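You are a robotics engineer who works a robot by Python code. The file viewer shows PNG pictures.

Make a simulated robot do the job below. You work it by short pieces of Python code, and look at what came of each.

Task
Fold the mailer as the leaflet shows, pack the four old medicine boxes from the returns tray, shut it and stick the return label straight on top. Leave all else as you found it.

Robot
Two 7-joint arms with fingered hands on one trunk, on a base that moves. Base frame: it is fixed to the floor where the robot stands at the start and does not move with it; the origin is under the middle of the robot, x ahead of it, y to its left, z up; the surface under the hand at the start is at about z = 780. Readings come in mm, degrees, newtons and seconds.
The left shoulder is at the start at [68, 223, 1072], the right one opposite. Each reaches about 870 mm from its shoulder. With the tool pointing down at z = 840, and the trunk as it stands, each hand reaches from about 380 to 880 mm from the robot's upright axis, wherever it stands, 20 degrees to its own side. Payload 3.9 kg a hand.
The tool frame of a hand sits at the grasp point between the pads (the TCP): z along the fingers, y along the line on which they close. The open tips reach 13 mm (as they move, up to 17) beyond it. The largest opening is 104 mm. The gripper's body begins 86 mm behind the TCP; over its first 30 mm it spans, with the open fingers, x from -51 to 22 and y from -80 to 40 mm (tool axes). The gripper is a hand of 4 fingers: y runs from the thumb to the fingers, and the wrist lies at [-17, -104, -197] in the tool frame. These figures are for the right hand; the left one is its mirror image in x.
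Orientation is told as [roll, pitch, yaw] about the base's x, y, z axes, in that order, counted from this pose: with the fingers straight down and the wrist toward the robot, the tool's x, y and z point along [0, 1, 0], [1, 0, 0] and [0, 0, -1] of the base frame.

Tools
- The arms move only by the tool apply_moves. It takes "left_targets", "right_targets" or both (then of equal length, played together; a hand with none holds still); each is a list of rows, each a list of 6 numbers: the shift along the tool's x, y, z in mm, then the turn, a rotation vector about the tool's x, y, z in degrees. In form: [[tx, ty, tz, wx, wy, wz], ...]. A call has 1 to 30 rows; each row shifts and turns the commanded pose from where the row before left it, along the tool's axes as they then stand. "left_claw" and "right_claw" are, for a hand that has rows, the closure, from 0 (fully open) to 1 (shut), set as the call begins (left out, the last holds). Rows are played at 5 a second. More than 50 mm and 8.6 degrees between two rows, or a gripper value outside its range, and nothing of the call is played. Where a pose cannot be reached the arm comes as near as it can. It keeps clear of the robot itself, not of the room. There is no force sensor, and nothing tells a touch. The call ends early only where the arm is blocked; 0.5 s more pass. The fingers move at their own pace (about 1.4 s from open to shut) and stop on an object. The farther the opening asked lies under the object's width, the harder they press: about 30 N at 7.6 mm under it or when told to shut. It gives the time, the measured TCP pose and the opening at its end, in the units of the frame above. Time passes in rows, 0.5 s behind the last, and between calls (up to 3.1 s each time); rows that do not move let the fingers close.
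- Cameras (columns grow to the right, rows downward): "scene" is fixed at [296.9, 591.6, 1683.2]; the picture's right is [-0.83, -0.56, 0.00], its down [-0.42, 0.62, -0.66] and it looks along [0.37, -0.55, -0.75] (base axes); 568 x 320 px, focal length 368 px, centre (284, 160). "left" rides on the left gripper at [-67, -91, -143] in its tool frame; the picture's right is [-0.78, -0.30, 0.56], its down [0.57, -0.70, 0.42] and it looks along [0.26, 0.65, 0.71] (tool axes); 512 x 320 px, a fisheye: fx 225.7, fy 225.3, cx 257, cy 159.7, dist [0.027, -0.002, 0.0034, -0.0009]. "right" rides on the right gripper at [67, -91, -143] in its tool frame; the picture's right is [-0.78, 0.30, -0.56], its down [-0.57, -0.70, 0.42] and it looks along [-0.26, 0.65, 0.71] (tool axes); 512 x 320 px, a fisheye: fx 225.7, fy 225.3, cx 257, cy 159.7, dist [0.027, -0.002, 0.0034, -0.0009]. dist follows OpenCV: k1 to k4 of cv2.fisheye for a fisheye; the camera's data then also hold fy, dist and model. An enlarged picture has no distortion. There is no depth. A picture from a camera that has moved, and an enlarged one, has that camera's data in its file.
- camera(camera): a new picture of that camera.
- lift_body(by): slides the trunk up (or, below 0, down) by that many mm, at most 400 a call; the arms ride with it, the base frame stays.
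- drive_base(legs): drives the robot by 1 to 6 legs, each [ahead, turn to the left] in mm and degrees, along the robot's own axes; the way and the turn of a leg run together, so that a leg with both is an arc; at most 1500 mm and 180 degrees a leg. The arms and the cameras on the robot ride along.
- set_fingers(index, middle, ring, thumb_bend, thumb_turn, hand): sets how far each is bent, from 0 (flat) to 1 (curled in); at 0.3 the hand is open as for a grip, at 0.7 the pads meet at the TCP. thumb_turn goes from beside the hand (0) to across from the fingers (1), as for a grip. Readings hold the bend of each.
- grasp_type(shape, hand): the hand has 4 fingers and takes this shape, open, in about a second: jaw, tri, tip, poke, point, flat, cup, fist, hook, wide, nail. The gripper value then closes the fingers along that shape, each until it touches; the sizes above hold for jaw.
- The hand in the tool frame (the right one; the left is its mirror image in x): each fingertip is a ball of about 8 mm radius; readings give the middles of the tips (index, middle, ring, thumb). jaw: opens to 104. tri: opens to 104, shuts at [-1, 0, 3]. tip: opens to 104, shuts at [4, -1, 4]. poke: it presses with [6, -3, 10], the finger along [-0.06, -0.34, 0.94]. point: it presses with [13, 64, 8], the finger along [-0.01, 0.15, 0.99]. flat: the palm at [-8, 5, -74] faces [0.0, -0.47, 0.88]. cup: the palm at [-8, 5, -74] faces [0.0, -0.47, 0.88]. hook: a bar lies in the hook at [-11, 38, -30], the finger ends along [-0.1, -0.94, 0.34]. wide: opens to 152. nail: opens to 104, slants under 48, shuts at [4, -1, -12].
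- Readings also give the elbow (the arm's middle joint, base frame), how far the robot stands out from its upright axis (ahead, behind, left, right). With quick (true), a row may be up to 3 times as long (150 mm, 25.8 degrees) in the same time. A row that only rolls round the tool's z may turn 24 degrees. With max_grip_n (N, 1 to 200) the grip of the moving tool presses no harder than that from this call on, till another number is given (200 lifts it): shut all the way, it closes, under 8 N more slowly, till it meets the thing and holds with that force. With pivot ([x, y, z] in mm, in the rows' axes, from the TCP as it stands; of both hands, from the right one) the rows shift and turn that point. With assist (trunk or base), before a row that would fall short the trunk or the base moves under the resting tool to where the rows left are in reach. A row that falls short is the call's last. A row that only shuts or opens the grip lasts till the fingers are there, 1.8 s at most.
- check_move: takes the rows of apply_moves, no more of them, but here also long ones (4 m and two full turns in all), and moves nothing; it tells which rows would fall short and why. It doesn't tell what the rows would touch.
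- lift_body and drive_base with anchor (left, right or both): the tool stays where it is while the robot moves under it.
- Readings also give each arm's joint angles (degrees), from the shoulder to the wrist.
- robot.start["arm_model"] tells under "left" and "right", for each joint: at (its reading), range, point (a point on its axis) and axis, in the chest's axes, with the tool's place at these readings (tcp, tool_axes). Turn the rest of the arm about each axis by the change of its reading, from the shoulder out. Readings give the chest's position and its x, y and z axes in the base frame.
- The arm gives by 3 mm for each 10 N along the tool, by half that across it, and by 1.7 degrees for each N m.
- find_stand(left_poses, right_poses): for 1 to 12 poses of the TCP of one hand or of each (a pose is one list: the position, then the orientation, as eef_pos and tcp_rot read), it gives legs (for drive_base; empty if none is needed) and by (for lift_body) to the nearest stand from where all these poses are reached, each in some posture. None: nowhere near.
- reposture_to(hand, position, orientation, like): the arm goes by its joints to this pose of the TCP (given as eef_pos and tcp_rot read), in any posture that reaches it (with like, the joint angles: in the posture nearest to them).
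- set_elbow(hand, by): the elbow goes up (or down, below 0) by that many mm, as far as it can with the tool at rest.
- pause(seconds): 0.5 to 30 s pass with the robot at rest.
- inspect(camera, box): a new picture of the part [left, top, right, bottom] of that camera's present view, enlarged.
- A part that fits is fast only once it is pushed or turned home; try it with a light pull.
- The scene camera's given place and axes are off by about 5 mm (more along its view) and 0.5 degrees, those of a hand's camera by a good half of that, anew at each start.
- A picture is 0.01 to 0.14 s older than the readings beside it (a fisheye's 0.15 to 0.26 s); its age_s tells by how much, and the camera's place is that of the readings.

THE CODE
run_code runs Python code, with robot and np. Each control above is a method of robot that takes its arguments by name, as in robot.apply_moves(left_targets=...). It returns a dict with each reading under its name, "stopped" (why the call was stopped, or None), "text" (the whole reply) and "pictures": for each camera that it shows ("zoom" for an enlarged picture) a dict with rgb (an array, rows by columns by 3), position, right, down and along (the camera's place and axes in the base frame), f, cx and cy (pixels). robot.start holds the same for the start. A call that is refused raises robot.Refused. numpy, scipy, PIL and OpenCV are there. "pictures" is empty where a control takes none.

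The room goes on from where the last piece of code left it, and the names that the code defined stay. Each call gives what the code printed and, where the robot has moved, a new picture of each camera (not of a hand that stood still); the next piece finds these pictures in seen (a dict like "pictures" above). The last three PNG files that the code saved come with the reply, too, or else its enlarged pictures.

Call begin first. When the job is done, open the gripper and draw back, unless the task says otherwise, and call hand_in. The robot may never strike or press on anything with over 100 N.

Request:
begin()

```text
The code runs in /workdir/runs/start0.
time: 0.0
left_eef_pos: [403.4, 468.7, 1079.9]
left_tcp_rot: [0.1, 0.1, 0.0]
left_gripper_width: 104.0
left_shape: jaw
left_bend: [0.3, 0.3, 0.3, 0.3, 0.98]
left_fingertips: [[-12.1, 58.5, 2.6], [11.2, 61.1, 3.5], [35.1, 59.4, 0.7], [-0.2, -60.2, 1.1]]
left_joint angles: [-4.4, 72.2, 51.8, 123.4, 84.5, -104.7, 18.7]
left_elbow: [80.6, 504.7, 1006.7]
right_eef_pos: [471.0, 49.6, 1055.1]
right_tcp_rot: [0.0, 0.0, 0.0]
right_gripper_width: 103.8
right_shape: jaw
right_bend: [0.3, 0.3, 0.3, 0.3, 0.98]
right_fingertips: [[12.0, 59.4, 2.8], [-11.1, 59.9, 4.6], [-34.5, 59.4, 1.2], [0.1, -60.7, 1.3]]
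right_joint angles: [93.6, 40.9, -50.8, 102.7, -112.1, 104.6, -106.2]
right_elbow: [361.7, -296.1, 1155.6]
trunk travel left (down, up): [-525.0, 415.0]
robot x, y, heading: [0.5, -1.1, 0.1]
stands out: [547.0, 235.0, 573.0, 364.0]
chest position: [-0.2, 0.0, 1071.8]
chest axes: [[1.0, 0.0, -0.0001], [0.0, 1.0, -0.0002], [0.0001, 0.0002, 1.0]]
at 0 s; pictures: scene, right, left
```

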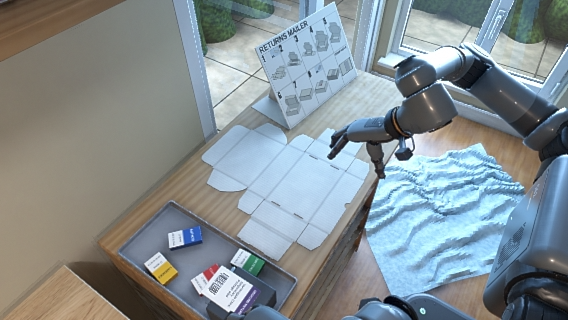

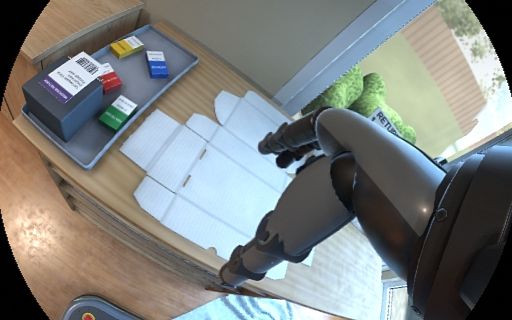

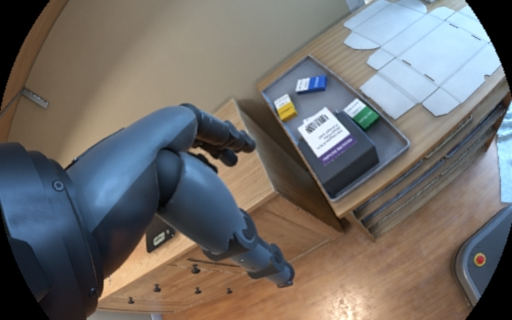

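```python
import time, json
from PIL import Image
print(robot.start.keys())
print(json.dumps(robot.start["arm_model"], default=str)[:3000])
r=robot.inspect(camera="scene", box=[245,0,365,135])
z=r["pictures"]["zoom"]; print(z["rgb"].shape, {k:v for k,v in z.items() if k!='rgb'})
Image.fromarray(z["rgb"]).save("leaf.png")
r=robot.inspect(camera="scene", box=[195,110,385,270])
Image.fromarray(r["pictures"]["zoom"]["rgb"]).save("mail.png")
r=robot.inspect(camera="scene", box=[110,195,310,320])
Image.fromarray(r["pictures"]["zoom"]["rgb"]).save("tray.png")
```

```text
dict_keys(['stopped', 'text', 'time', 'left_eef_pos', 'left_tcp_rot', 'left_gripper_width', 'left_shape', 'left_bend', 'left_fingertips', 'left_joint angles', 'left_elbow', 'right_eef_pos', 'right_tcp_rot', 'right_gripper_width', 'right_shape', 'right_bend', 'right_fingertips', 'right_joint angles', 'right_elbow', 'trunk travel left (down, up)', 'robot x, y, heading', 'stands out', 'chest position', 'chest axes', 'pictures', 'arm_model'])
{"left": {"at": [-4.38, 72.16, 51.82, 123.4, 84.51, -104.66, 18.72], "range": [[-66.0, 170.0], [-23.0, 147.0], [-147.0, 147.0], [2.0, 144.0], [-164.0, 164.0], [-115.0, 115.0], [-172.0, 172.0]], "point": [[69.8, 153.4, 0.1], [68.3, 222.9, 0.2], [64.5, 305.4, -26.3], [75.4, 505.6, -67.0], [148.5, 499.6, 19.1], [298.6, 485.9, 205.6], [331.7, 485.9, 161.6]], "axis": [[0.0, -0.9553, -0.2957], [0.9971, 0.0226, -0.0728], [0.0438, -0.9515, 0.3047], [0.7453, -0.172, -0.6442], [-0.5795, 0.3106, -0.7534], [-0.2568, -0.947, -0.1928], [-0.6016, 0.0005, 0.7988]], "slides": [false, false, false, false, false, false, false], "tcp": [403.0, 469.0, 9.0], "tool_axes": [[0.0005, 1.0, -0.0002], [1.0, -0.0005, -0.0003], [-0.0003, -0.0002, -1.0]]}, "right": {"at": [93.65, 40.91, -50.8, 102.67, -112.07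, 104.59, -106.18], "range": [[-66.0, 170.0], [-23.0, 147.0], [-147.0, 147.0], [2.0, 144.0], [-164.0, 164.0], [-115.0, 115.0], [-172.0, 172.0]], "point": [[69.8, -153.7, 0.1], [90.3, -216.8, 20.9], [169.6, -248.6, 36.1], [362.6, -297.0, 83.7], [397.9, -200.7, 131.1], [365.5, 31.9, 179.9], [398.6, 31.9, 135.9]], "axis": [[0.0, -0.9554, 0.2954], [0.0637, -0.2948, -0.9534], [0.9136, -0.3672, 0.1746], [-0.3032, -0.3292, 0.8943], [0.0639, 0.9293, 0.3638], [-0.7672, 0.2789, -0.5776], [0.6015, 0.0004, -0.7988]], "slides": [false, false, false, false, false, false, false], "tcp": [469.9, 48.8, -16.7], "tool_axes": [[-0.0001, 1.0, 0.0004], [1.0, 0.0001, -0.0003], [-0.0003, 0.0004, -1.0]]}}
(320, 568, 3) {'position': array([ 296.9,  591.6, 1683.2]), 'right': array([-0.8295, -0.5586,  0.    ]), 'down': array([-0.4192,  0.6225, -0.6609]), 'along': array([ 0.3692, -0.5482, -0.7504]), 'f': 873.1, 'cx': 234.2, 'cy': 379.3, 'age_s': 0.092}
at 0 s; pictures: leaf.png, mail.png, tray.png
```

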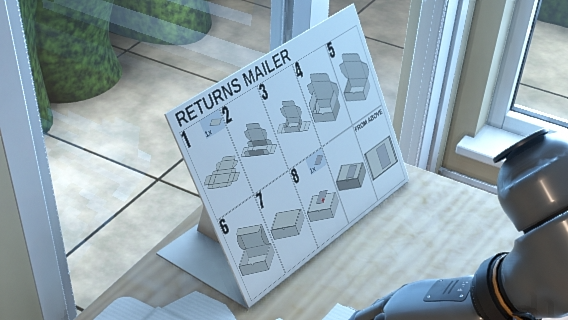

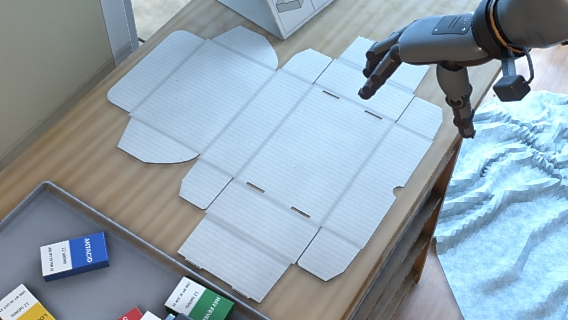

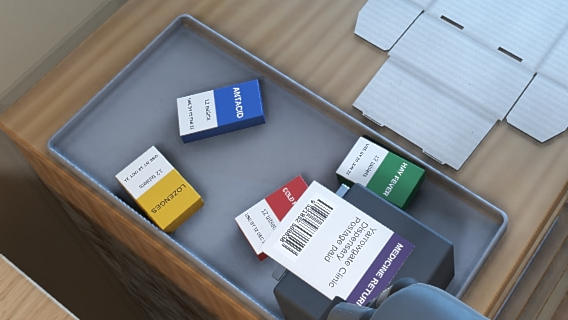

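```python
import cv2
def zoom(cam, box, name, s=2):
    r=robot.inspect(camera=cam, box=[int(b) for b in box])
    z=r["pictures"]["zoom"]
    im=cv2.resize(z["rgb"],None,fx=s,fy=s,interpolation=cv2.INTER_CUBIC)
    Image.fromarray(im).save(name)
    return z
z1=zoom("scene",[255,30,345,81],"a.png")
z2=zoom("scene",[270,68,360,119],"b.png")
z3=zoom("scene",[280,10,365,58],"c.png")
```

```text
at 0 s; pictures: a.png, b.png, c.png
```

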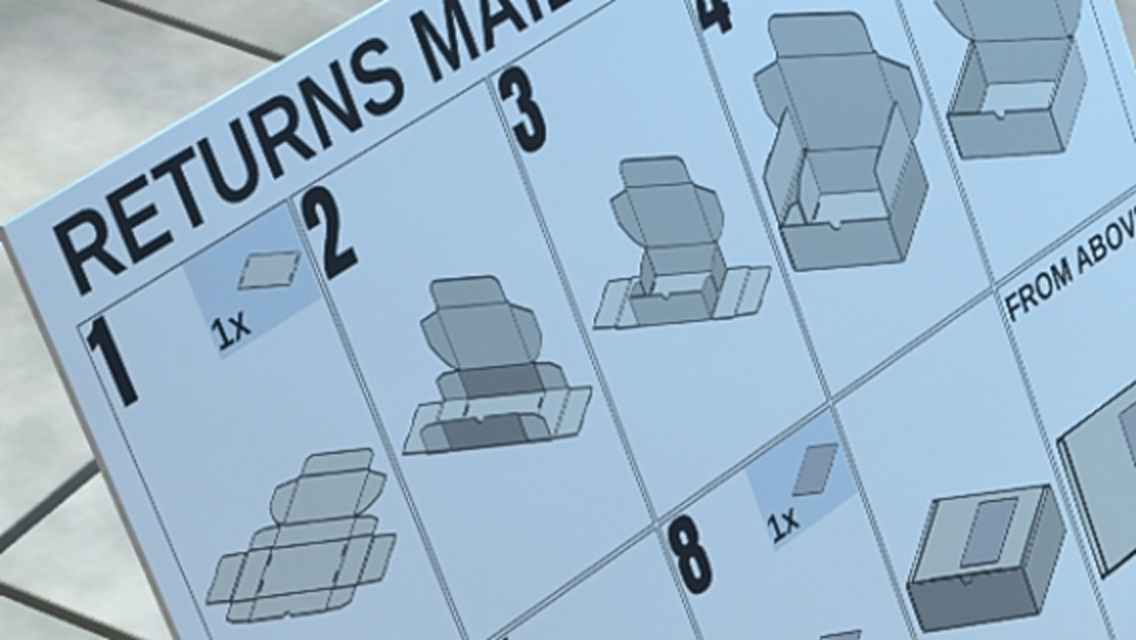

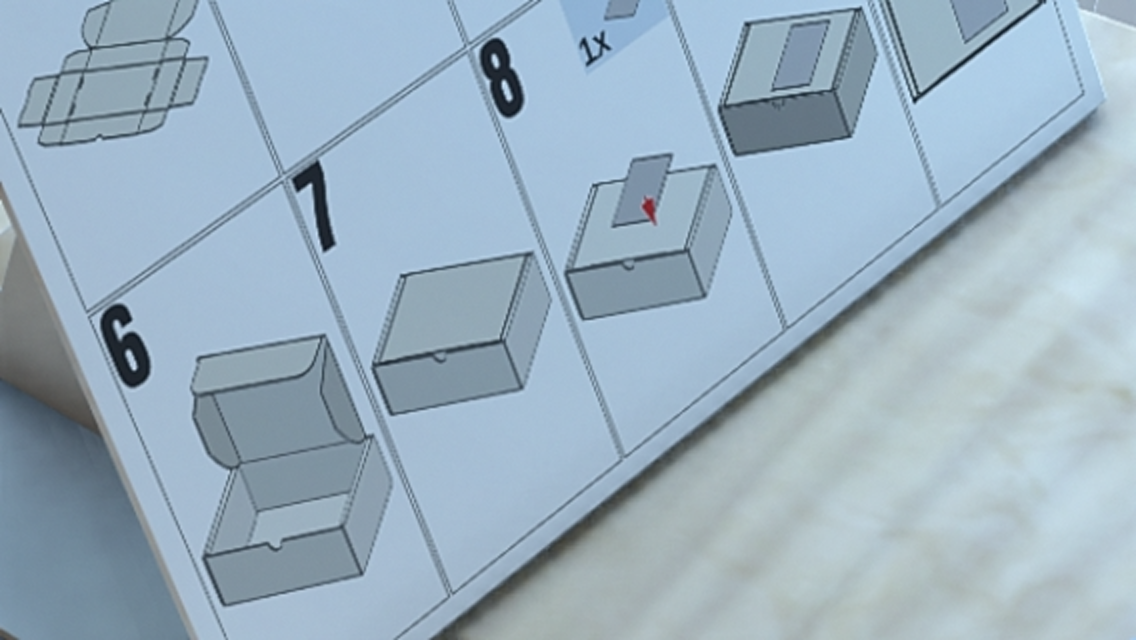

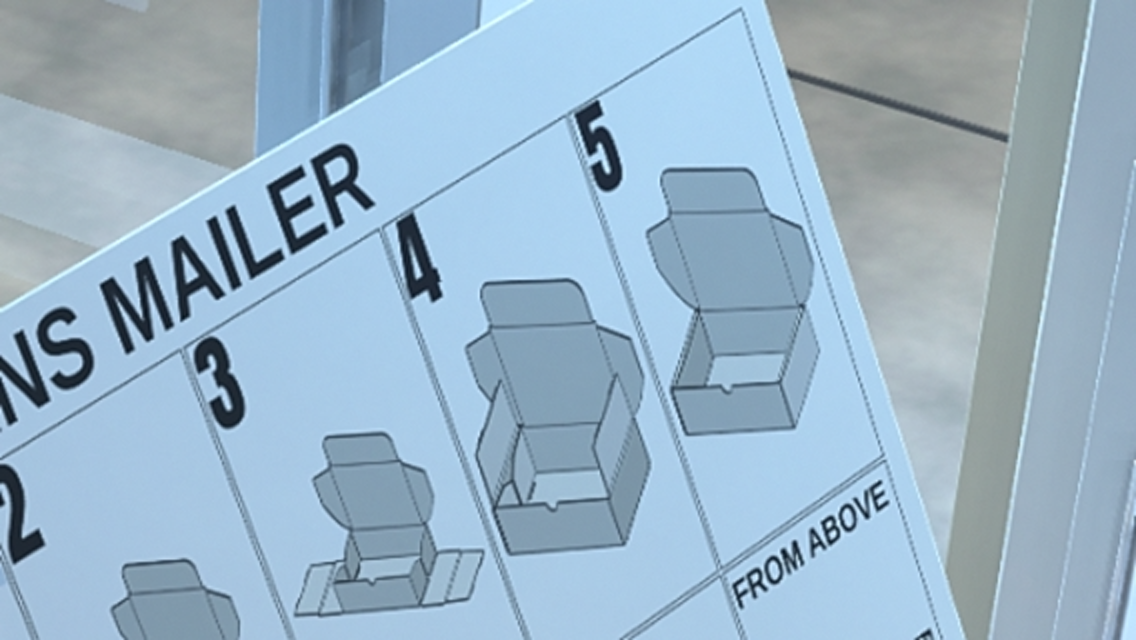

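```python
from scipy.spatial.transform import Rotation as Rot
np.set_printoptions(precision=1, suppress=True, linewidth=160)
def proj(p, P):
    P=np.asarray(P,float); d=P-np.asarray(p['position'])
    x=d@np.asarray(p['right']); y=d@np.asarray(p['down']); zz=d@np.asarray(p['along'])
    if p.get('dist') is not None and 'model' in p:
        rr=np.hypot(x,y); th=np.arctan2(rr,zz); k=p['dist']
        td=th*(1+k[0]*th**2+k[1]*th**4+k[2]*th**6+k[3]*th**8)
        s=td/np.maximum(rr,1e-9)
        return np.stack([p['f']*x*s+p['cx'], p.get('fy',p['f'])*y*s+p['cy']],-1)
    zz=np.where(zz>1,zz,np.nan)
    return np.stack([p['f']*x/zz+p['cx'], p['f']*y/zz+p['cy']],-1)
def ray(p,u,v):
    if p.get('dist') is not None and 'model' in p:
        a=(u-p['cx'])/p['f']; b=(v-p['cy'])/p.get('fy',p['f']); td=np.hypot(a,b); th=td; k=p['dist']
        for _ in range(20): th=td/(1+k[0]*th**2+k[1]*th**4+k[2]*th**6+k[3]*th**8)
        d=np.array([a/td*np.sin(th),b/td*np.sin(th),np.cos(th)])
    else: d=np.array([(u-p['cx'])/p['f'],(v-p['cy'])/p['f'],1.])
    D=d[0]*np.asarray(p['right'])+d[1]*np.asarray(p['down'])+d[2]*np.asarray(p['along'])
    return np.asarray(p['position'],float), D/np.linalg.norm(D)
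def onz(p,u,v,z):
    o,d=ray(p,u,v); return o+d*(z-o[2])/d[2]
def tri(*obs):
    A=np.zeros((3,3)); b=np.zeros(3); rs=[ray(*o) for o in obs]
    for o,d in rs:
        M=np.eye(3)-np.outer(d,d); A+=M; b+=M@o
    X=np.linalg.solve(A,b)
    return X,[float(np.linalg.norm(np.cross(X-o,d))) for o,d in rs]
def ortho(ps,xr,yr,z,name,s=2.0,grid=50):
    if isinstance(ps,dict): ps=[ps]
    xs=np.arange(xr[1],xr[0],-1/s); ys=np.arange(yr[1],yr[0],-1/s)
    X,Y=np.meshgrid(xs,ys,indexing='ij'); P=np.stack([X,Y,np.full_like(X,z)],-1)
    out=np.zeros(X.shape+(3,),np.uint8)
    for p in ps:
        uv=np.nan_to_num(proj(p,P),nan=-10).astype(np.float32)-0.5*0
        im=cv2.remap(p['rgb'],uv[...,0],uv[...,1],cv2.INTER_CUBIC)
        h,w=p['rgb'].shape[:2]
        m=(uv[...,0]>1)&(uv[...,0]<w-2)&(uv[...,1]>1)&(uv[...,1]<h-2)
        out[m]=im[m]
    if grid:
        for x in range(int(np.ceil(xr[0]/grid))*grid,int(xr[1])+1,grid):
            r_=int((xr[1]-x)*s); cv2.putText(out,str(x),(2,r_-2),0,0.4,(255,0,0),1)
            for y in range(int(np.ceil(yr[0]/grid))*grid,int(yr[1])+1,grid):
                c_=int((yr[1]-y)*s); cv2.drawMarker(out,(c_,r_),(255,0,0),0,7,1)
        for y in range(int(np.ceil(yr[0]/grid))*grid,int(yr[1])+1,grid):
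            cv2.putText(out,str(y),(int((yr[1]-y)*s)+2,12),0,0.4,(255,0,0),1)
    if name: Image.fromarray(out).save(name)
    return out
def insp(cam,box): return robot.inspect(camera=cam, box=[int(b) for b in box])["pictures"]["zoom"]
z1=zoom("scene",[305,48,375,88],"a.png")
S0=robot.start['pictures']
print({k:v for k,v in S0['right'].items() if k!='rgb'})
tiles=[S0['scene']]+[insp('scene',[x,y,x+114,y+64]) for x in (100,200,300) for y in (110,165,220,256)]
o=ortho(tiles,(380,900),(-250,520),780,"b.png",s=1.8)
```

```text
{'position': array([ 379.4,  116. , 1198.5]), 'right': array([ 0.3, -0.8,  0.6]), 'down': array([-0.7, -0.6, -0.4]), 'along': array([ 0.6, -0.3, -0.7]), 'f': 225.7, 'cx': 257.0, 'cy': 159.7, 'fy': 225.3, 'dist': array([ 0., -0.,  0., -0.]), 'model': 'fisheye', 'age_s': 0.23}
at 0 s; pictures: a.png, b.png
```

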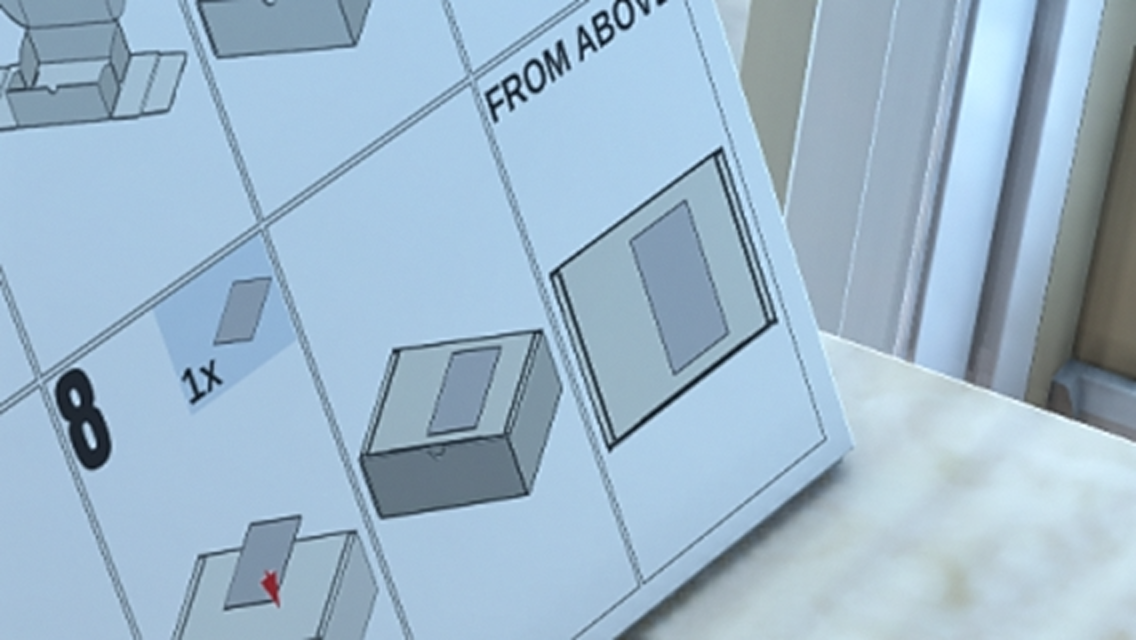

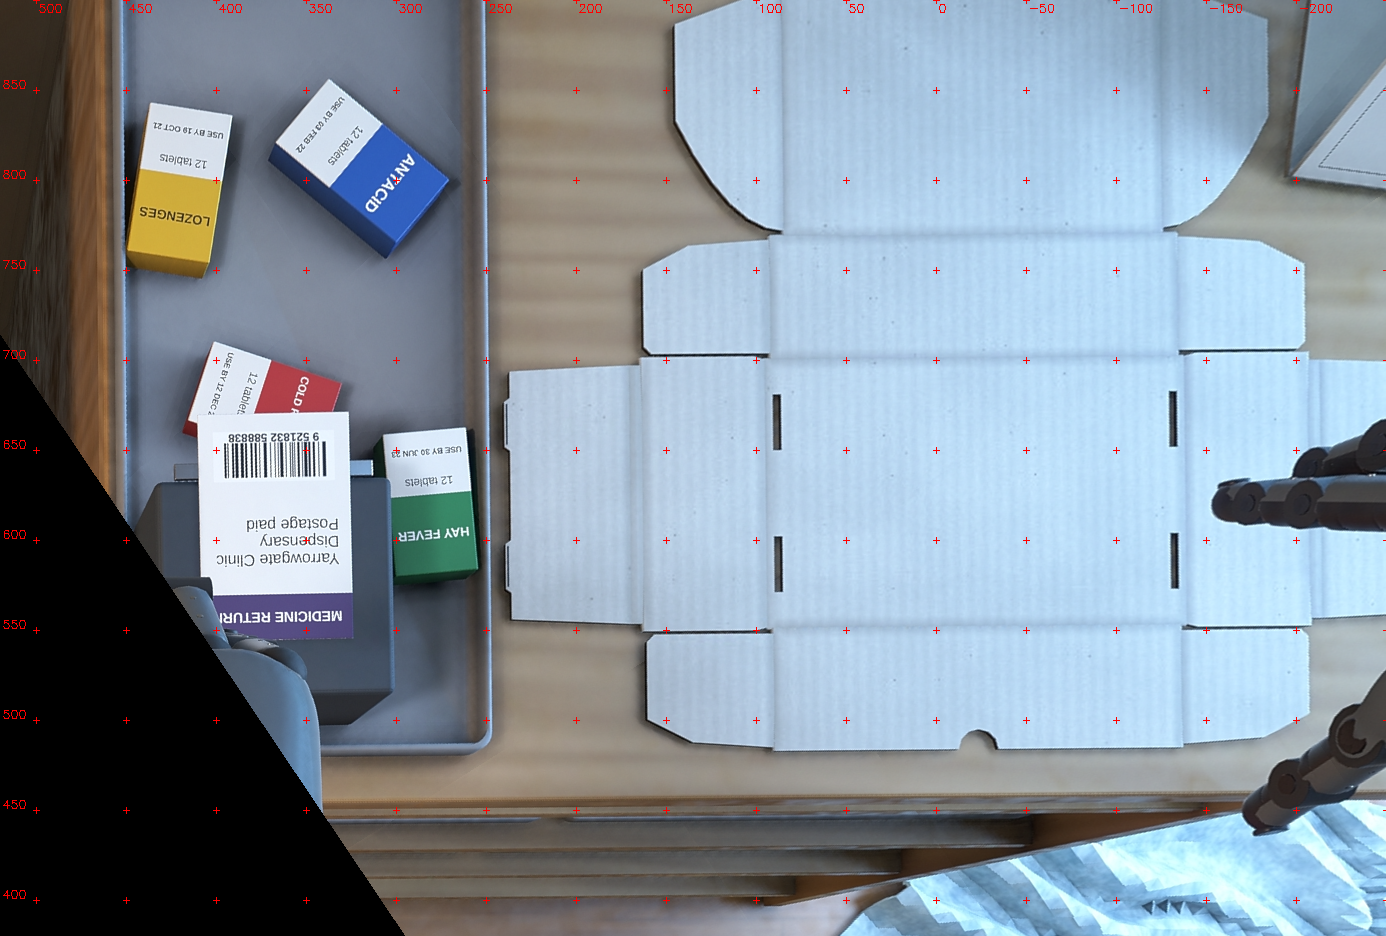

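```python
def scene_tiles(xr,yr,z=780,w=114):
    # tiles of the scene camera that cover a table region
    C=np.array([[x,y,z] for x in xr for y in yr],float); uv=proj(S0['scene'],C)
    u0,v0=np.maximum(uv.min(0)-2,0); u1,v1=np.minimum(uv.max(0)+2,[568,320])
    h=w*320//568; out=[]
    for u in np.arange(u0,u1,w-6):
        for v in np.arange(v0,v1,h-6):
            u_=min(u,568-w); v_=min(v,320-h)
            out.append(insp('scene',[u_,v_,u_+w,v_+h]))
    return out
t0=time.time()
tiles=scene_tiles((430,1050),(-420,280))
print(len(tiles),time.time()-t0)
o=ortho(tiles,(430,1080),(-450,300),780,"b.png",s=1.6)
Image.fromarray(cv2.resize(S0['right']['rgb'],None,fx=2.2,fy=2.2,interpolation=cv2.INTER_CUBIC)).save("a.png")
Image.fromarray(cv2.resize(S0['scene']['rgb'],None,fx=2.2,fy=2.2,interpolation=cv2.INTER_CUBIC)).save("c.png")
```

```text
12 5.896961212158203
at 0 s; pictures: b.png, a.png, c.png
```

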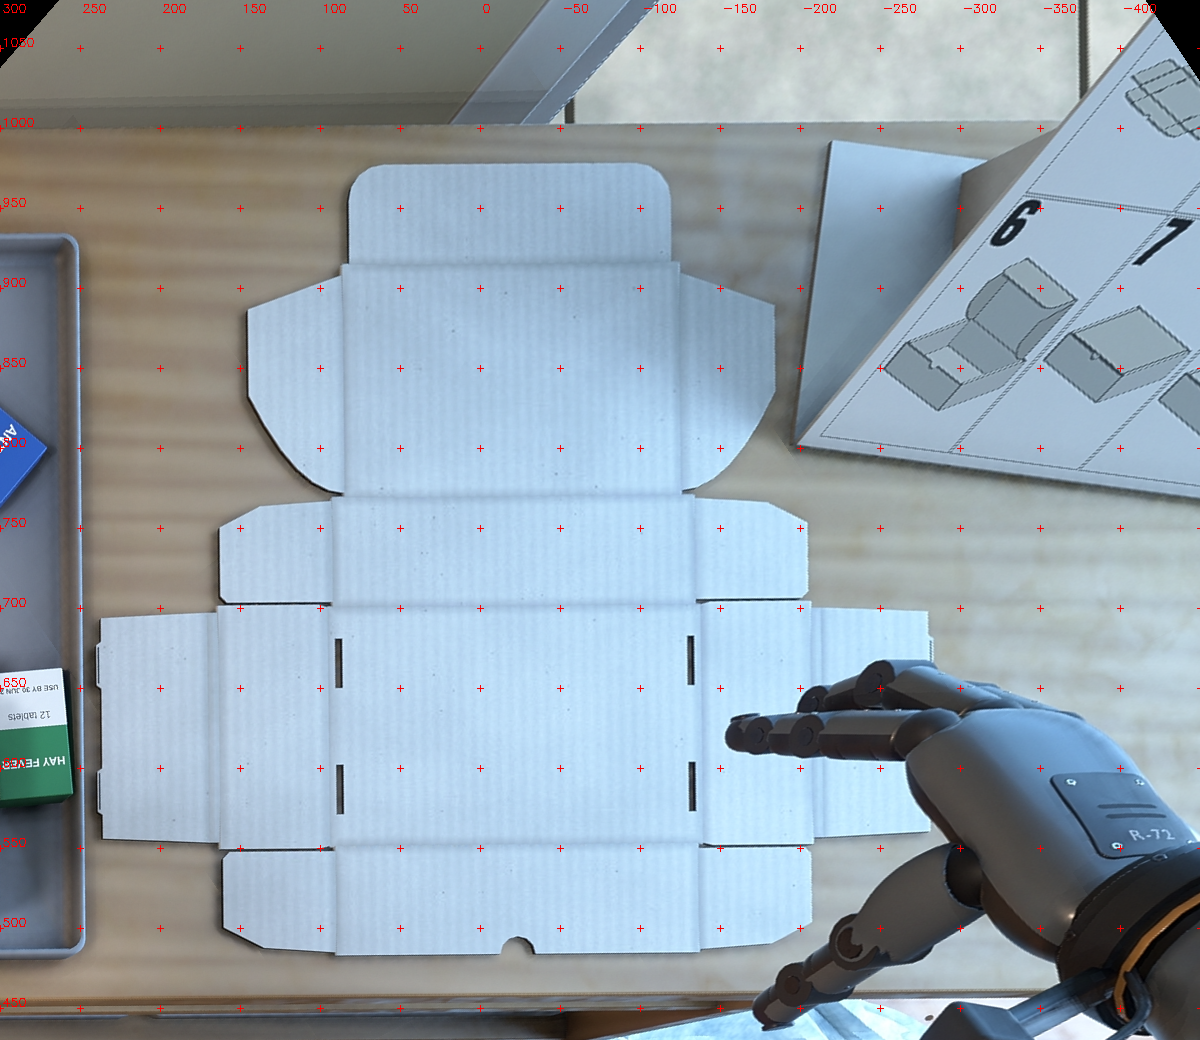

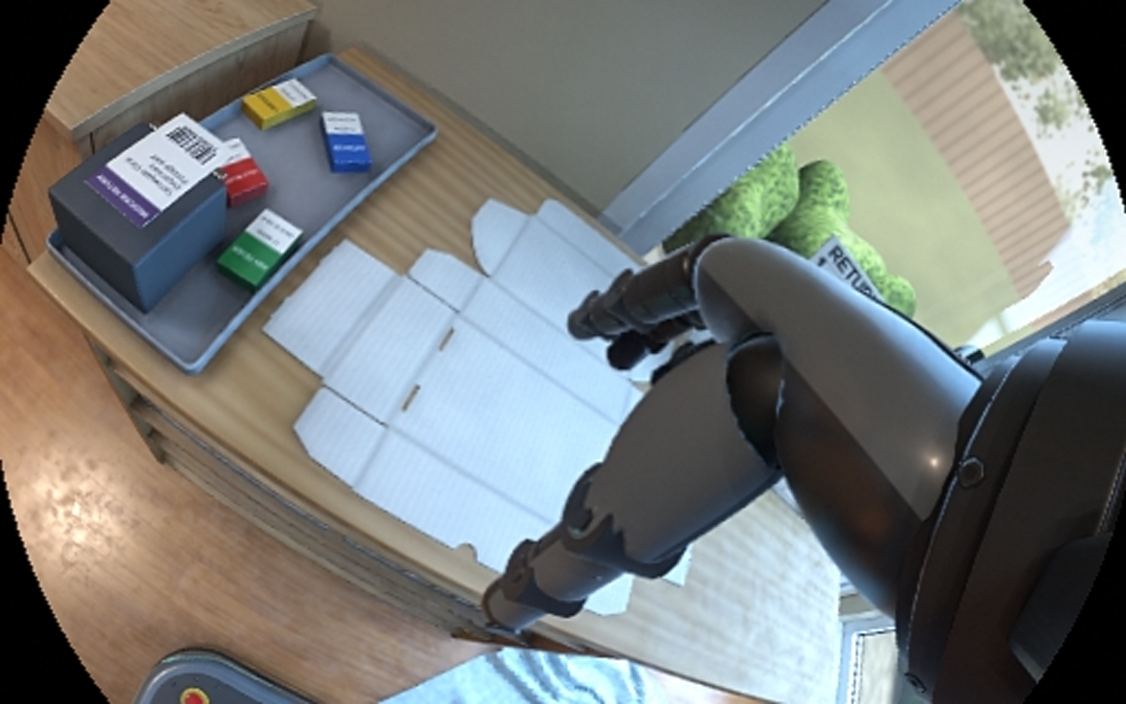

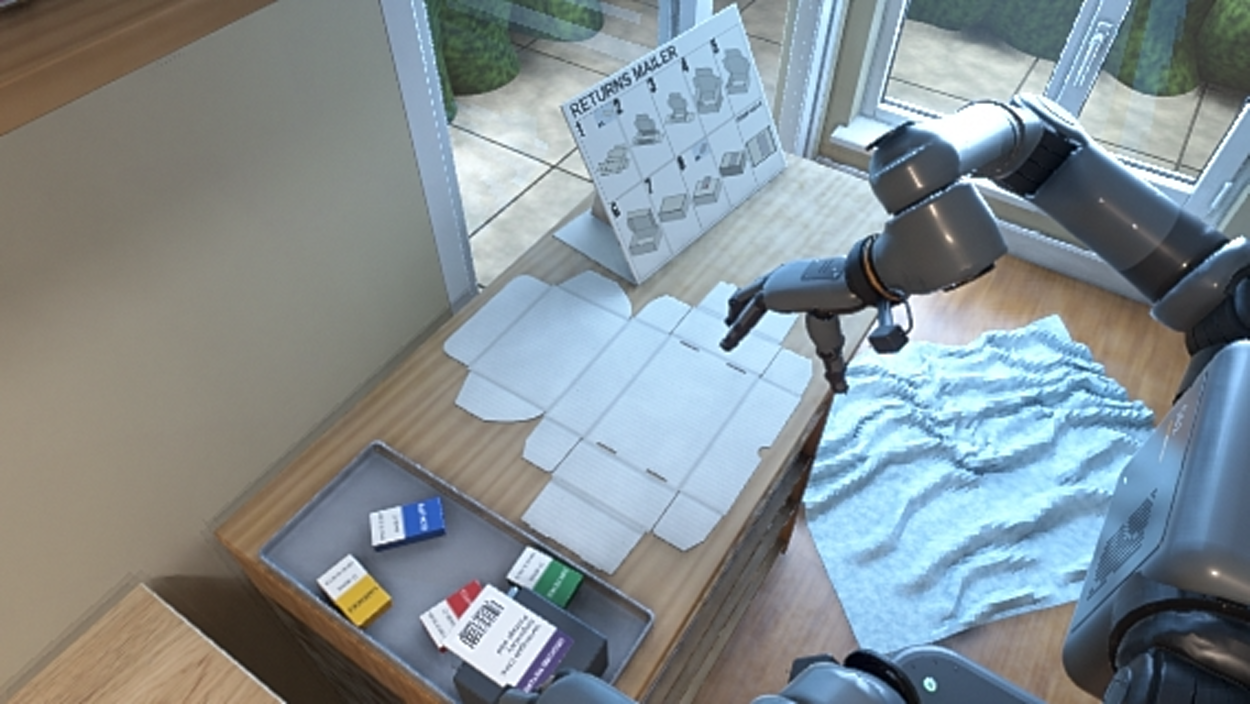

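```python
from scipy.optimize import least_squares
R0=np.array([[0,1,0],[1,0,0],[0,0,-1.]]).T
def rpy2R(rpy): return Rot.from_euler('xyz',rpy,degrees=True).as_matrix()@R0
def R2rpy(R): return Rot.from_matrix(R@R0.T).as_euler('xyz',degrees=True)
def Rax(ax,deg): 
    ax={'x':[1,0,0],'y':[0,1,0],'z':[0,0,1]}.get(ax,ax) if isinstance(ax,str) else ax
    ax=np.asarray(ax,float); return Rot.from_rotvec(ax/np.linalg.norm(ax)*np.radians(deg)).as_matrix()
AM=robot.start['arm_model']
ST=dict(robot.start)
def upd(r):
    global ST
    ST=dict(ST); ST.update({k:v for k,v in r.items() if k!='pictures'}); 
    if r.get('stopped'): print('STOPPED:',r['stopped'])
    return r
def meas(h): return np.array(ST[h+'_eef_pos'],float), rpy2R(ST[h+'_tcp_rot'])
def chest(): return np.array(ST['chest position'],float), np.array(ST['chest axes'],float).T
def fk(h,q,ch=None,full=False):
    m=AM[h]; R=np.eye(3); t=np.zeros(3); pts=[]
    for i in range(7):
        p=np.array(m['point'][i]); Ri=Rax(m['axis'][i],q[i]-m['at'][i])
        pts.append(R@p+t)
        t=R@(p-Ri@p)+t; R=R@Ri
    P=R@np.array(m['tcp'])+t; RR=R@np.array(m['tool_axes']).T
    cp,cR=ch if ch is not None else chest()
    if full: return cR@P+cp, cR@RR, np.array([cR@p+cp for p in pts])
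    return cR@P+cp, cR@RR
def ik(h,P,R,q0=None,ch=None,w=0.02,margin=4):
    q0=np.array(ST[h+'_joint angles'] if q0 is None else q0,float)
    rg=np.array(AM[h]['range']); lo=rg[:,0]+margin; hi=rg[:,1]-margin
    def f(q):
        p,r=fk(h,q,ch); return np.r_[p-P, 3*np.degrees(Rot.from_matrix(r@R.T).as_rotvec()), w*(q-q0)]
    s=least_squares(f,np.clip(q0,lo+.01,hi-.01),bounds=(lo,hi),max_nfev=60)
    e=f(s.x); return s.x, np.linalg.norm(e[:3]), np.linalg.norm(e[3:6])/3
CMD={h:meas(h) for h in ('left','right')}
for h in ('left','right'):
    p,r,pts=fk(h,ST[h+'_joint angles'],full=True); print(h,p,R2rpy(r)); print(pts)
print(onz(S0['scene'],367,228,0),onz(S0['scene'],392,295,0),onz(S0['scene'],490,275,0))
print('base estop', tri((S0['right'],89,317),(S0['left'],480,260),(S0['scene'],423,311)))
print(onz(S0['scene'],420,294,200),onz(S0['right'],88,296,200),onz(S0['left'],456,260,200))
r=robot.check_move(right_targets=[[0,0,100,0,0,0]]); print(r['text'])
```

```text
left [ 402.7  469.1 1080.5] [ 0.   0.1 -0. ]
[[  69.6  153.4 1071.9]
 [  68.1  222.9 1071.9]
 [  64.3  305.4 1045.5]
 [  75.2  505.6 1004.9]
 [ 148.3  499.6 1090.9]
 [ 298.6  485.8 1277.3]
 [ 331.6  485.8 1233.3]]
right [ 469.7   48.7 1054.7] [-0.  0.  0.]
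[[  69.6 -153.7 1071.9]
 [  90.1 -216.8 1092.7]
 [ 169.4 -248.6 1107.8]
 [ 362.5 -297.  1155.3]
 [ 397.8 -200.7 1202.6]
 [ 365.3   31.9 1251.3]
 [ 398.4   31.9 1207.3]]
[ 499.2 -487.2    0. ] [ 249.9 -228.8    0. ] [-100.1 -580.5    0. ]
base estop (array([210.1, 140.6, 627.7]), [41.805308336715335, 81.8012101505569, 69.04713339662331])
[ 162.7 -198.7  200. ] [218.5 156.8 200. ] [200.3 184.7 200. ]
every row is in reach
right fingertips at the last pose, as now bent (base frame): [[529.0, 61.0, 952.0], [530.0, 38.0, 951.0], [529.0, 14.0, 955.0], [410.0, 49.0, 954.0]]
at 0 s; pictures: scene
```

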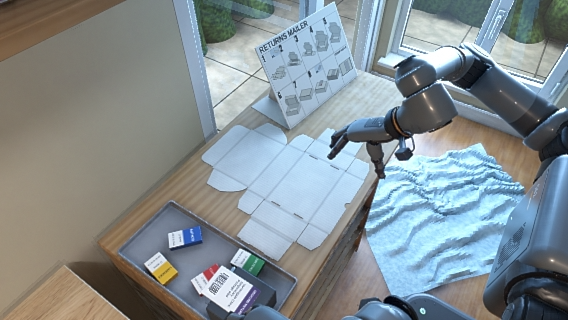

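```python
FT=[]
ims=[]
for b in [0,0.1,0.2,0.3,0.4,0.5,0.6,0.7,0.85,1.0]:
    r=upd(robot.set_fingers(index=b,middle=b,ring=b,thumb_bend=min(b,0.5),thumb_turn=1.0 if b<0.65 else 0.0,hand='right'))
    print(b,r['right_bend'],r['right_fingertips'])
    FT.append((r['right_bend'],r['right_fingertips']))
    if b in (0,0.2,0.5,1.0): ims.append(insp('scene',[305,100,435,185])['rgb'])
Image.fromarray(np.vstack([np.hstack(ims[:2]),np.hstack(ims[2:])])).save('a.png')
print(r['text'])
```

```text
0 [0.16, 0.05, 0.0, 0.13, 0.95] [[14.4, 77.1, -6.4], [-11.1, 100.1, -13.9], [-40.1, 96.2, -24.4], [3.3, -73.6, -4.6]]
0.1 [0.1, 0.1, 0.1, 0.16, 0.95] [[14.5, 85.6, -13.3], [-11.3, 91.9, -8.5], [-37.3, 86.3, -12.7], [3.2, -72.4, -3.9]]
0.2 [0.2, 0.2, 0.2, 0.24, 0.97] [[14.8, 71.3, -4.5], [-11.4, 76.7, 0.0], [-35.2, 73.6, -4.6], [0.2, -68.5, -1.9]]
0.3 [0.31, 0.3, 0.3, 0.36, 0.97] [[11.9, 57.9, 3.5], [-11.4, 59.0, 3.8], [-35.8, 60.0, 0.2], [1.4, -60.3, 1.0]]
0.4 [0.36, 0.4, 0.4, 0.4, 0.98] [[12.5, 50.8, 3.8], [-10.9, 47.9, 4.1], [-34.5, 46.8, 0.2], [0.8, -48.3, 3.2]]
0.5 [0.5, 0.5, 0.5, 0.48, 1.0] [[9.4, 33.6, 4.2], [-11.6, 33.5, 4.0], [-31.9, 34.1, 0.3], [-0.3, -34.8, 3.0]]
0.6 [0.6, 0.6, 0.6, 0.51, 1.0] [[10.1, 21.5, 4.2], [-10.9, 20.8, 3.7], [-30.9, 21.5, 1.1], [-1.1, -33.9, 3.1]]
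0.7 [0.7, 0.7, 0.69, 0.6, 0.6] [[6.6, 7.7, 3.6], [-11.2, 8.8, 4.2], [-28.9, 8.4, 1.4], [53.9, -34.9, -8.0]]
0.85 [0.79, 0.82, 0.81, 0.55, 0.14] [[6.7, -9.9, -10.8], [-11.0, -12.3, -18.8], [-28.9, -14.0, -21.8], [96.8, -16.4, -53.1]]
1.0 [0.88, 0.95, 0.94, 0.55, 0.0] [[5.6, -16.4, -32.0], [-11.3, -15.1, -46.5], [-28.9, -20.4, -50.1], [100.4, -8.1, -70.1]]
time: 11.4
left_eef_pos: [403.4, 468.7, 1079.9]
left_tcp_rot: [0.1, 0.1, 0.0]
left_gripper_width: 104.0
left_shape: jaw
left_bend: [0.3, 0.3, 0.3, 0.3, 0.98]
left_fingertips: [[-12.1, 58.5, 2.6], [11.2, 61.1, 3.5], [35.1, 59.4, 0.7], [-0.2, -60.2, 1.1]]
left_joint angles: [-4.4, 72.2, 51.8, 123.4, 84.5, -104.7, 18.7]
left_elbow: [80.6, 504.7, 1006.7]
right_eef_pos: [470.9, 49.6, 1055.1]
right_tcp_rot: [0.0, 0.0, 0.0]
right_gripper_width: 87.2
right_shape: fingers
right_bend: [0.88, 0.95, 0.94, 0.55, 0.0]
right_fingertips: [[5.6, -16.4, -32.0], [-11.3, -15.1, -46.5], [-28.9, -20.4, -50.1], [100.4, -8.1, -70.1]]
right_joint angles: [93.6, 40.9, -50.8, 102.7, -112.1, 104.6, -106.2]
right_elbow: [361.7, -296.1, 1155.6]
trunk travel left (down, up): [-525.0, 415.0]
robot x, y, heading: [0.5, -1.1, 0.1]
stands out: [514.0, 235.0, 573.0, 364.0]
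chest position: [-0.3, 0.0, 1071.8]
chest axes: [[1.0, 0.0, -0.0001], [0.0, 1.0, -0.0002], [0.0001, 0.0002, 1.0]]
at 11 s; pictures: scene, right, a.png
```

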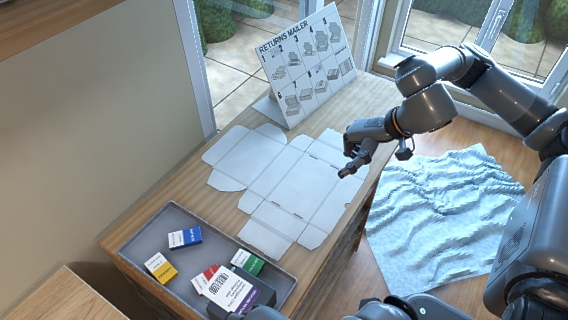

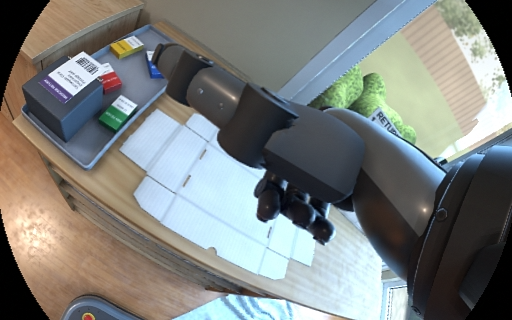

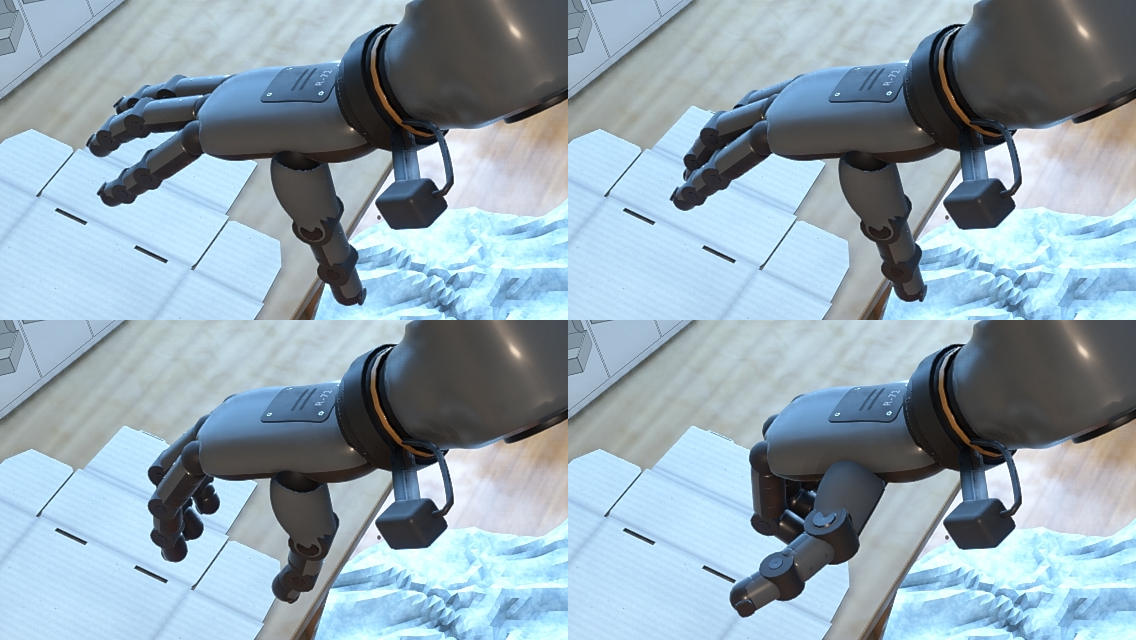

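```python
def shape(h,s,wait=1.5):
    r=upd(robot.grasp_type(shape=s,hand=h))
    if wait: r=upd(robot.pause(seconds=wait))
    return r
def fstat(h): print(h,'w',ST[h+'_gripper_width'],'bend',ST[h+'_bend'],'tips',ST[h+'_fingertips'])
def claw(h,c,n=5,f=None):
    kw={h+'_targets':[[0]*6]*n,h+'_claw':float(c)}
    if f: kw['max_grip_n']=f
    return upd(robot.apply_moves(**kw))
ims=[];ims2=[]
for s in ['flat','point','poke','nail']:
    shape('right',s); print(s); fstat('right')
    ims.append(insp('scene',[305,110,415,185])['rgb'])
Image.fromarray(np.vstack([np.hstack(ims[:2]),np.hstack(ims[2:])])).save('a.png')
ims=[]
for c in [0.5,0.65,0.8,0.9]:
    claw('right',c); print(c); fstat('right')
    ims.append(insp('scene',[325,135,395,180])['rgb'])
    ims2.append(insp('right',[190,130,340,260])['rgb'])
Image.fromarray(np.vstack([np.hstack(ims[:2]),np.hstack(ims[2:])])).save('b.png')
Image.fromarray(np.vstack([np.hstack(ims2[:2]),np.hstack(ims2[2:])])).save('c.png')
```

```text
flat
right w 96.1 bend [0.01, 0.0, 0.0, 0.7, 0.0] tips [[15.6, 95.0, -24.4], [-11.0, 105.7, -18.6], [-38.6, 96.8, -23.9], [40.9, 56.8, -47.1]]
point
right w 95.8 bend [0.3, 1.0, 1.0, 0.99, 0.88] tips [[12.7, 62.7, 0.3], [-10.8, -7.2, -56.6], [-30.0, -9.0, -61.5], [17.9, 30.1, -26.8]]
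poke
right w 0.0 bend [0.74, 0.93, 0.95, 1.0, 0.85] tips [[6.2, -8.8, -1.1], [-10.8, -2.5, -44.3], [-29.6, -7.1, -53.5], [17.1, -1.4, -35.1]]
nail
right w 94.6 bend [0.32, 0.93, 0.95, 0.36, 0.97] tips [[11.9, 55.9, 3.9], [-10.8, -2.5, -44.3], [-29.6, -7.1, -53.5], [0.2, -60.0, 0.8]]
0.5
right w 51.7 bend [0.57, 0.93, 0.95, 0.4, 1.0] tips [[11.0, 32.6, -9.1], [-10.7, -3.5, -46.0], [-29.6, -7.1, -53.5], [0.5, -33.9, -11.2]]
0.65
right w 36.5 bend [0.68, 0.93, 0.95, 0.47, 1.0] tips [[9.5, 25.1, -11.7], [-10.7, -3.5, -46.0], [-29.6, -7.1, -53.5], [0.7, -27.2, -13.1]]
0.8
right w 21.3 bend [0.72, 0.93, 0.95, 0.5, 1.0] tips [[8.6, 17.1, -12.0], [-10.9, -3.0, -46.4], [-29.6, -7.1, -53.5], [1.2, -18.9, -13.3]]
0.9
right w 9.9 bend [0.74, 0.93, 0.95, 0.5, 1.0] tips [[7.6, 12.2, -11.8], [-10.7, -4.5, -46.0], [-29.6, -7.1, -53.5], [0.3, -14.2, -12.2]]
at 31 s; pictures: scene, right, a.png, b.png, c.png
```

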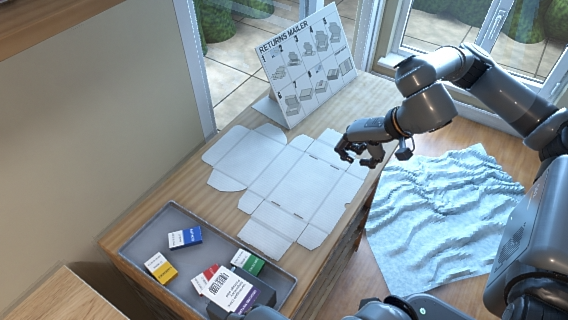

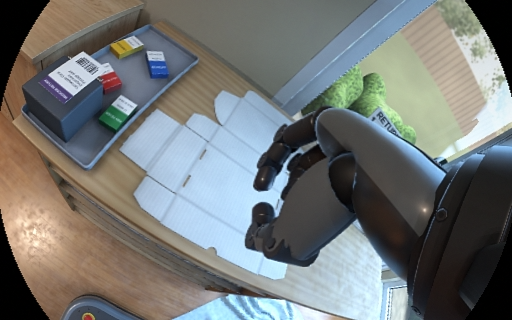

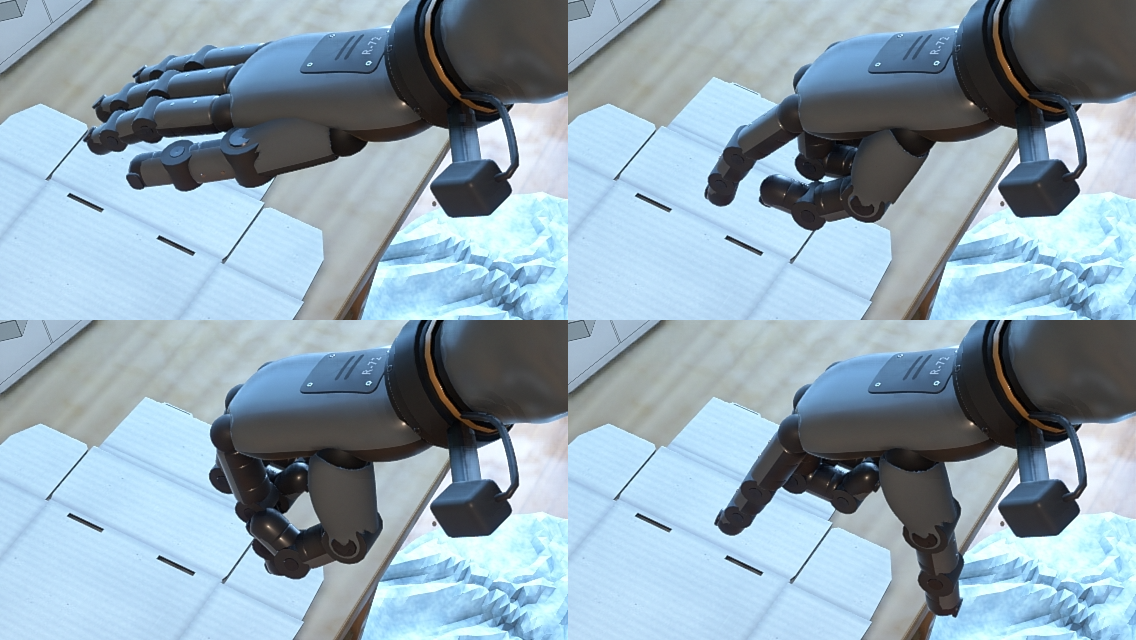

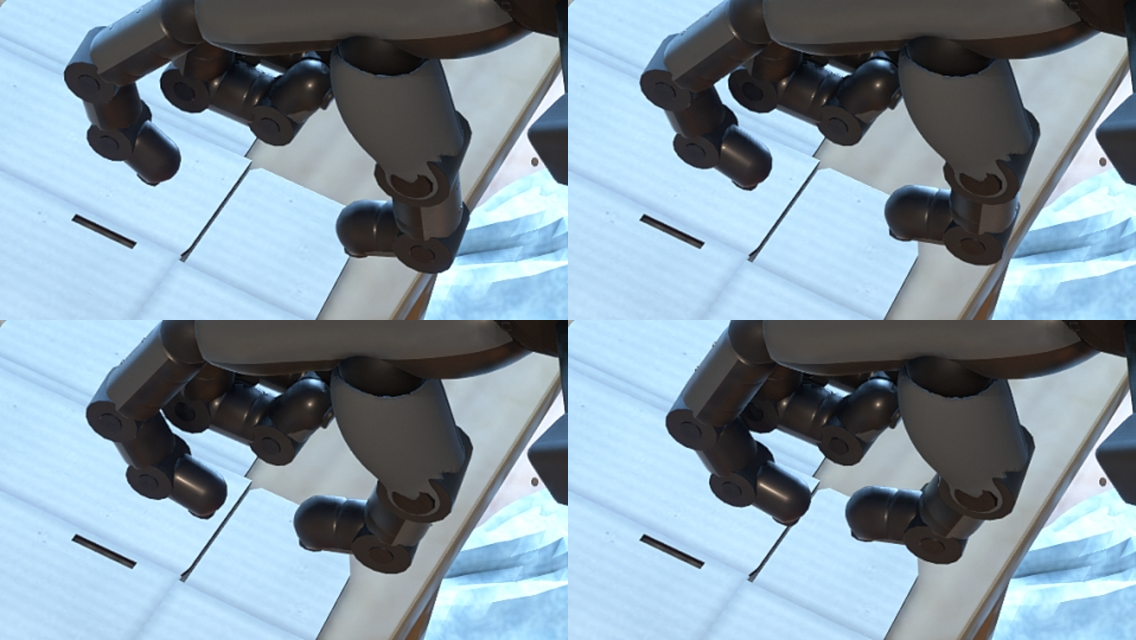

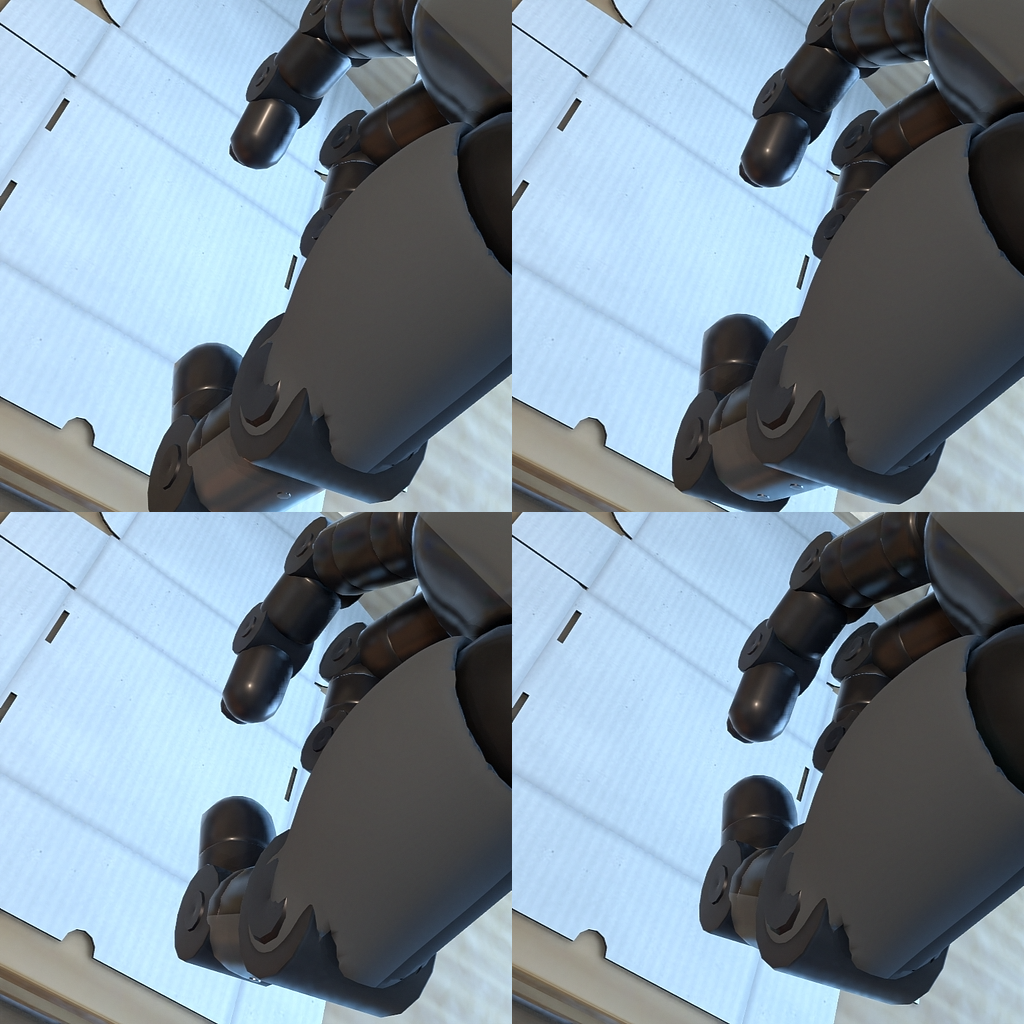

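```python
from scipy.spatial.transform import Slerp
def interp(A,B,n):
    (p0,r0),(p1,r1)=A,B; rv=Rot.from_matrix(r0.T@r1).as_rotvec()
    return [(p0+(p1-p0)*t, r0@Rot.from_rotvec(rv*t).as_matrix()) for t in np.linspace(0,1,n+1)[1:]]
def nsteps(A,B,v,w):
    return max(1,int(np.ceil(np.linalg.norm(B[0]-A[0])/v-1e-6)),int(np.ceil(np.degrees(np.linalg.norm(Rot.from_matrix(A[1].T@B[1]).as_rotvec()))/w-1e-6)))
def torows(start,path):
    rows=[];p,r=start
    for P,R in path:
        rows.append([float(x) for x in np.r_[r.T@(P-p), np.degrees(Rot.from_matrix(r.T@R).as_rotvec())]]); p,r=P,R
    return rows
def err(h):
    p,r=meas(h); P,R=CMD[h]; return p-P, np.degrees(Rot.from_matrix(r@R.T).as_rotvec())
def sync(h): CMD[h]=meas(h)
LAST={}
def play(L=None,R=None,v=40,w=8,lc=None,rc=None,f=None,show=True,**kw):
    """L,R: lists of waypoints (P,Rm), played together"""
    W={h:[(np.array(p,float),np.array(r,float)) for p,r in x] for h,x in (('left',L),('right',R)) if x is not None}
    n=max(len(x) for x in W.values())
    for h in W: W[h]+= [W[h][-1]]*(n-len(W[h]))
    paths={h:[] for h in W}; cur={h:CMD[h] for h in W}
    for i in range(n):
        k=max(nsteps(cur[h],W[h][i],v,w) for h in W)
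        for h in W: paths[h]+=interp(cur[h],W[h][i],k); cur[h]=W[h][i]
    N=len(next(iter(paths.values()))); r=None
    for s in range(0,N,30):
        a=dict(kw)
        for h in W: a[h+'_targets']=torows(CMD[h],paths[h][s:s+30])
        if s==0:
            if lc is not None: a['left_claw']=float(lc)
            if rc is not None: a['right_claw']=float(rc)
            if f is not None: a['max_grip_n']=f
        r=upd(robot.apply_moves(**a)); LAST['r']=r
        for h in W: CMD[h]=paths[h][s:s+30][-1]
        if r.get('stopped'):
            print(r['text'][:600])
            for h in W: sync(h)
            raise RuntimeError('stopped')
    if show:
        for h in W:
            e=err(h); print(h,'at',meas(h)[0],np.array(ST[h+'_tcp_rot']),'err',e[0],e[1],'q',np.round(ST[h+'_joint angles']))
    return r
def go(h,P,R=None,**kw):
    if R is None: R=CMD[h][1]
    R=np.asarray(R,float)
    if R.shape==(3,): R=rpy2R(R)
    return play(**{('L' if h=='left' else 'R'):[(P,R)]},**kw)
def chk(h,wps):
    r=robot.check_move(**{h+'_targets':torows(CMD[h],[(np.array(p,float),r) for p,r in wps])}); return r['text']
def cam(c): return robot.camera(camera=c)['pictures'][c]
shape('right','fist',0.5); shape('left','fist',0.5)
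VIEWS=[]
def snap(h):
    upd(robot.pause(seconds=0.5))
    p=cam(h); zs=[insp(h,b) for b in ([40,0,200,160],[150,0,310,160],[40,150,200,310],[150,150,310,310])] if h=='right' else [insp(h,b) for b in ([312,0,472,160],[202,0,362,160],[312,150,472,310],[202,150,362,310])]
    VIEWS.append(dict(h=h,pose=meas(h),pic=p,zs=zs)); return p
for P,rpy in [([560,-150,960],[0,0,0]),([600,-200,930],[0,15,20]),([520,-120,950],[0,15,-20])]:
    print(chk('right',[(P,rpy2R(rpy))]))
go('right',[560,-150,960],[0,0,0]); p=snap('right')
```

```text
every row is in reach
right fingertips at the last pose, as now bent (base frame): [[554.0, -143.0, 1015.0], [552.0, -162.0, 1016.0], [549.0, -181.0, 1021.0], [575.0, -130.0, 978.0]]
every row is in reach
right fingertips at the last pose, as now bent (base frame): [[605.0, -190.0, 985.0], [610.0, -208.0, 986.0], [615.0, -227.0, 992.0], [611.0, -174.0, 943.0]]
every row is in reach
right fingertips at the last pose, as now bent (base frame): [[531.0, -116.0, 1005.0], [522.0, -134.0, 1006.0], [514.0, -151.0, 1012.0], [545.0, -108.0, 963.0]]
right at [ 557.9 -150.   960.3] [0.1 0.1 0.1] err [-2.1  0.   0.3] [0.1 0.1 0.1] q [  70.   74.  -50.  109. -110.   79. -128.]
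at 37 s; pictures: scene, right, left, 086_zoom.png, 087_zoom.png, 088_zoom.png
```

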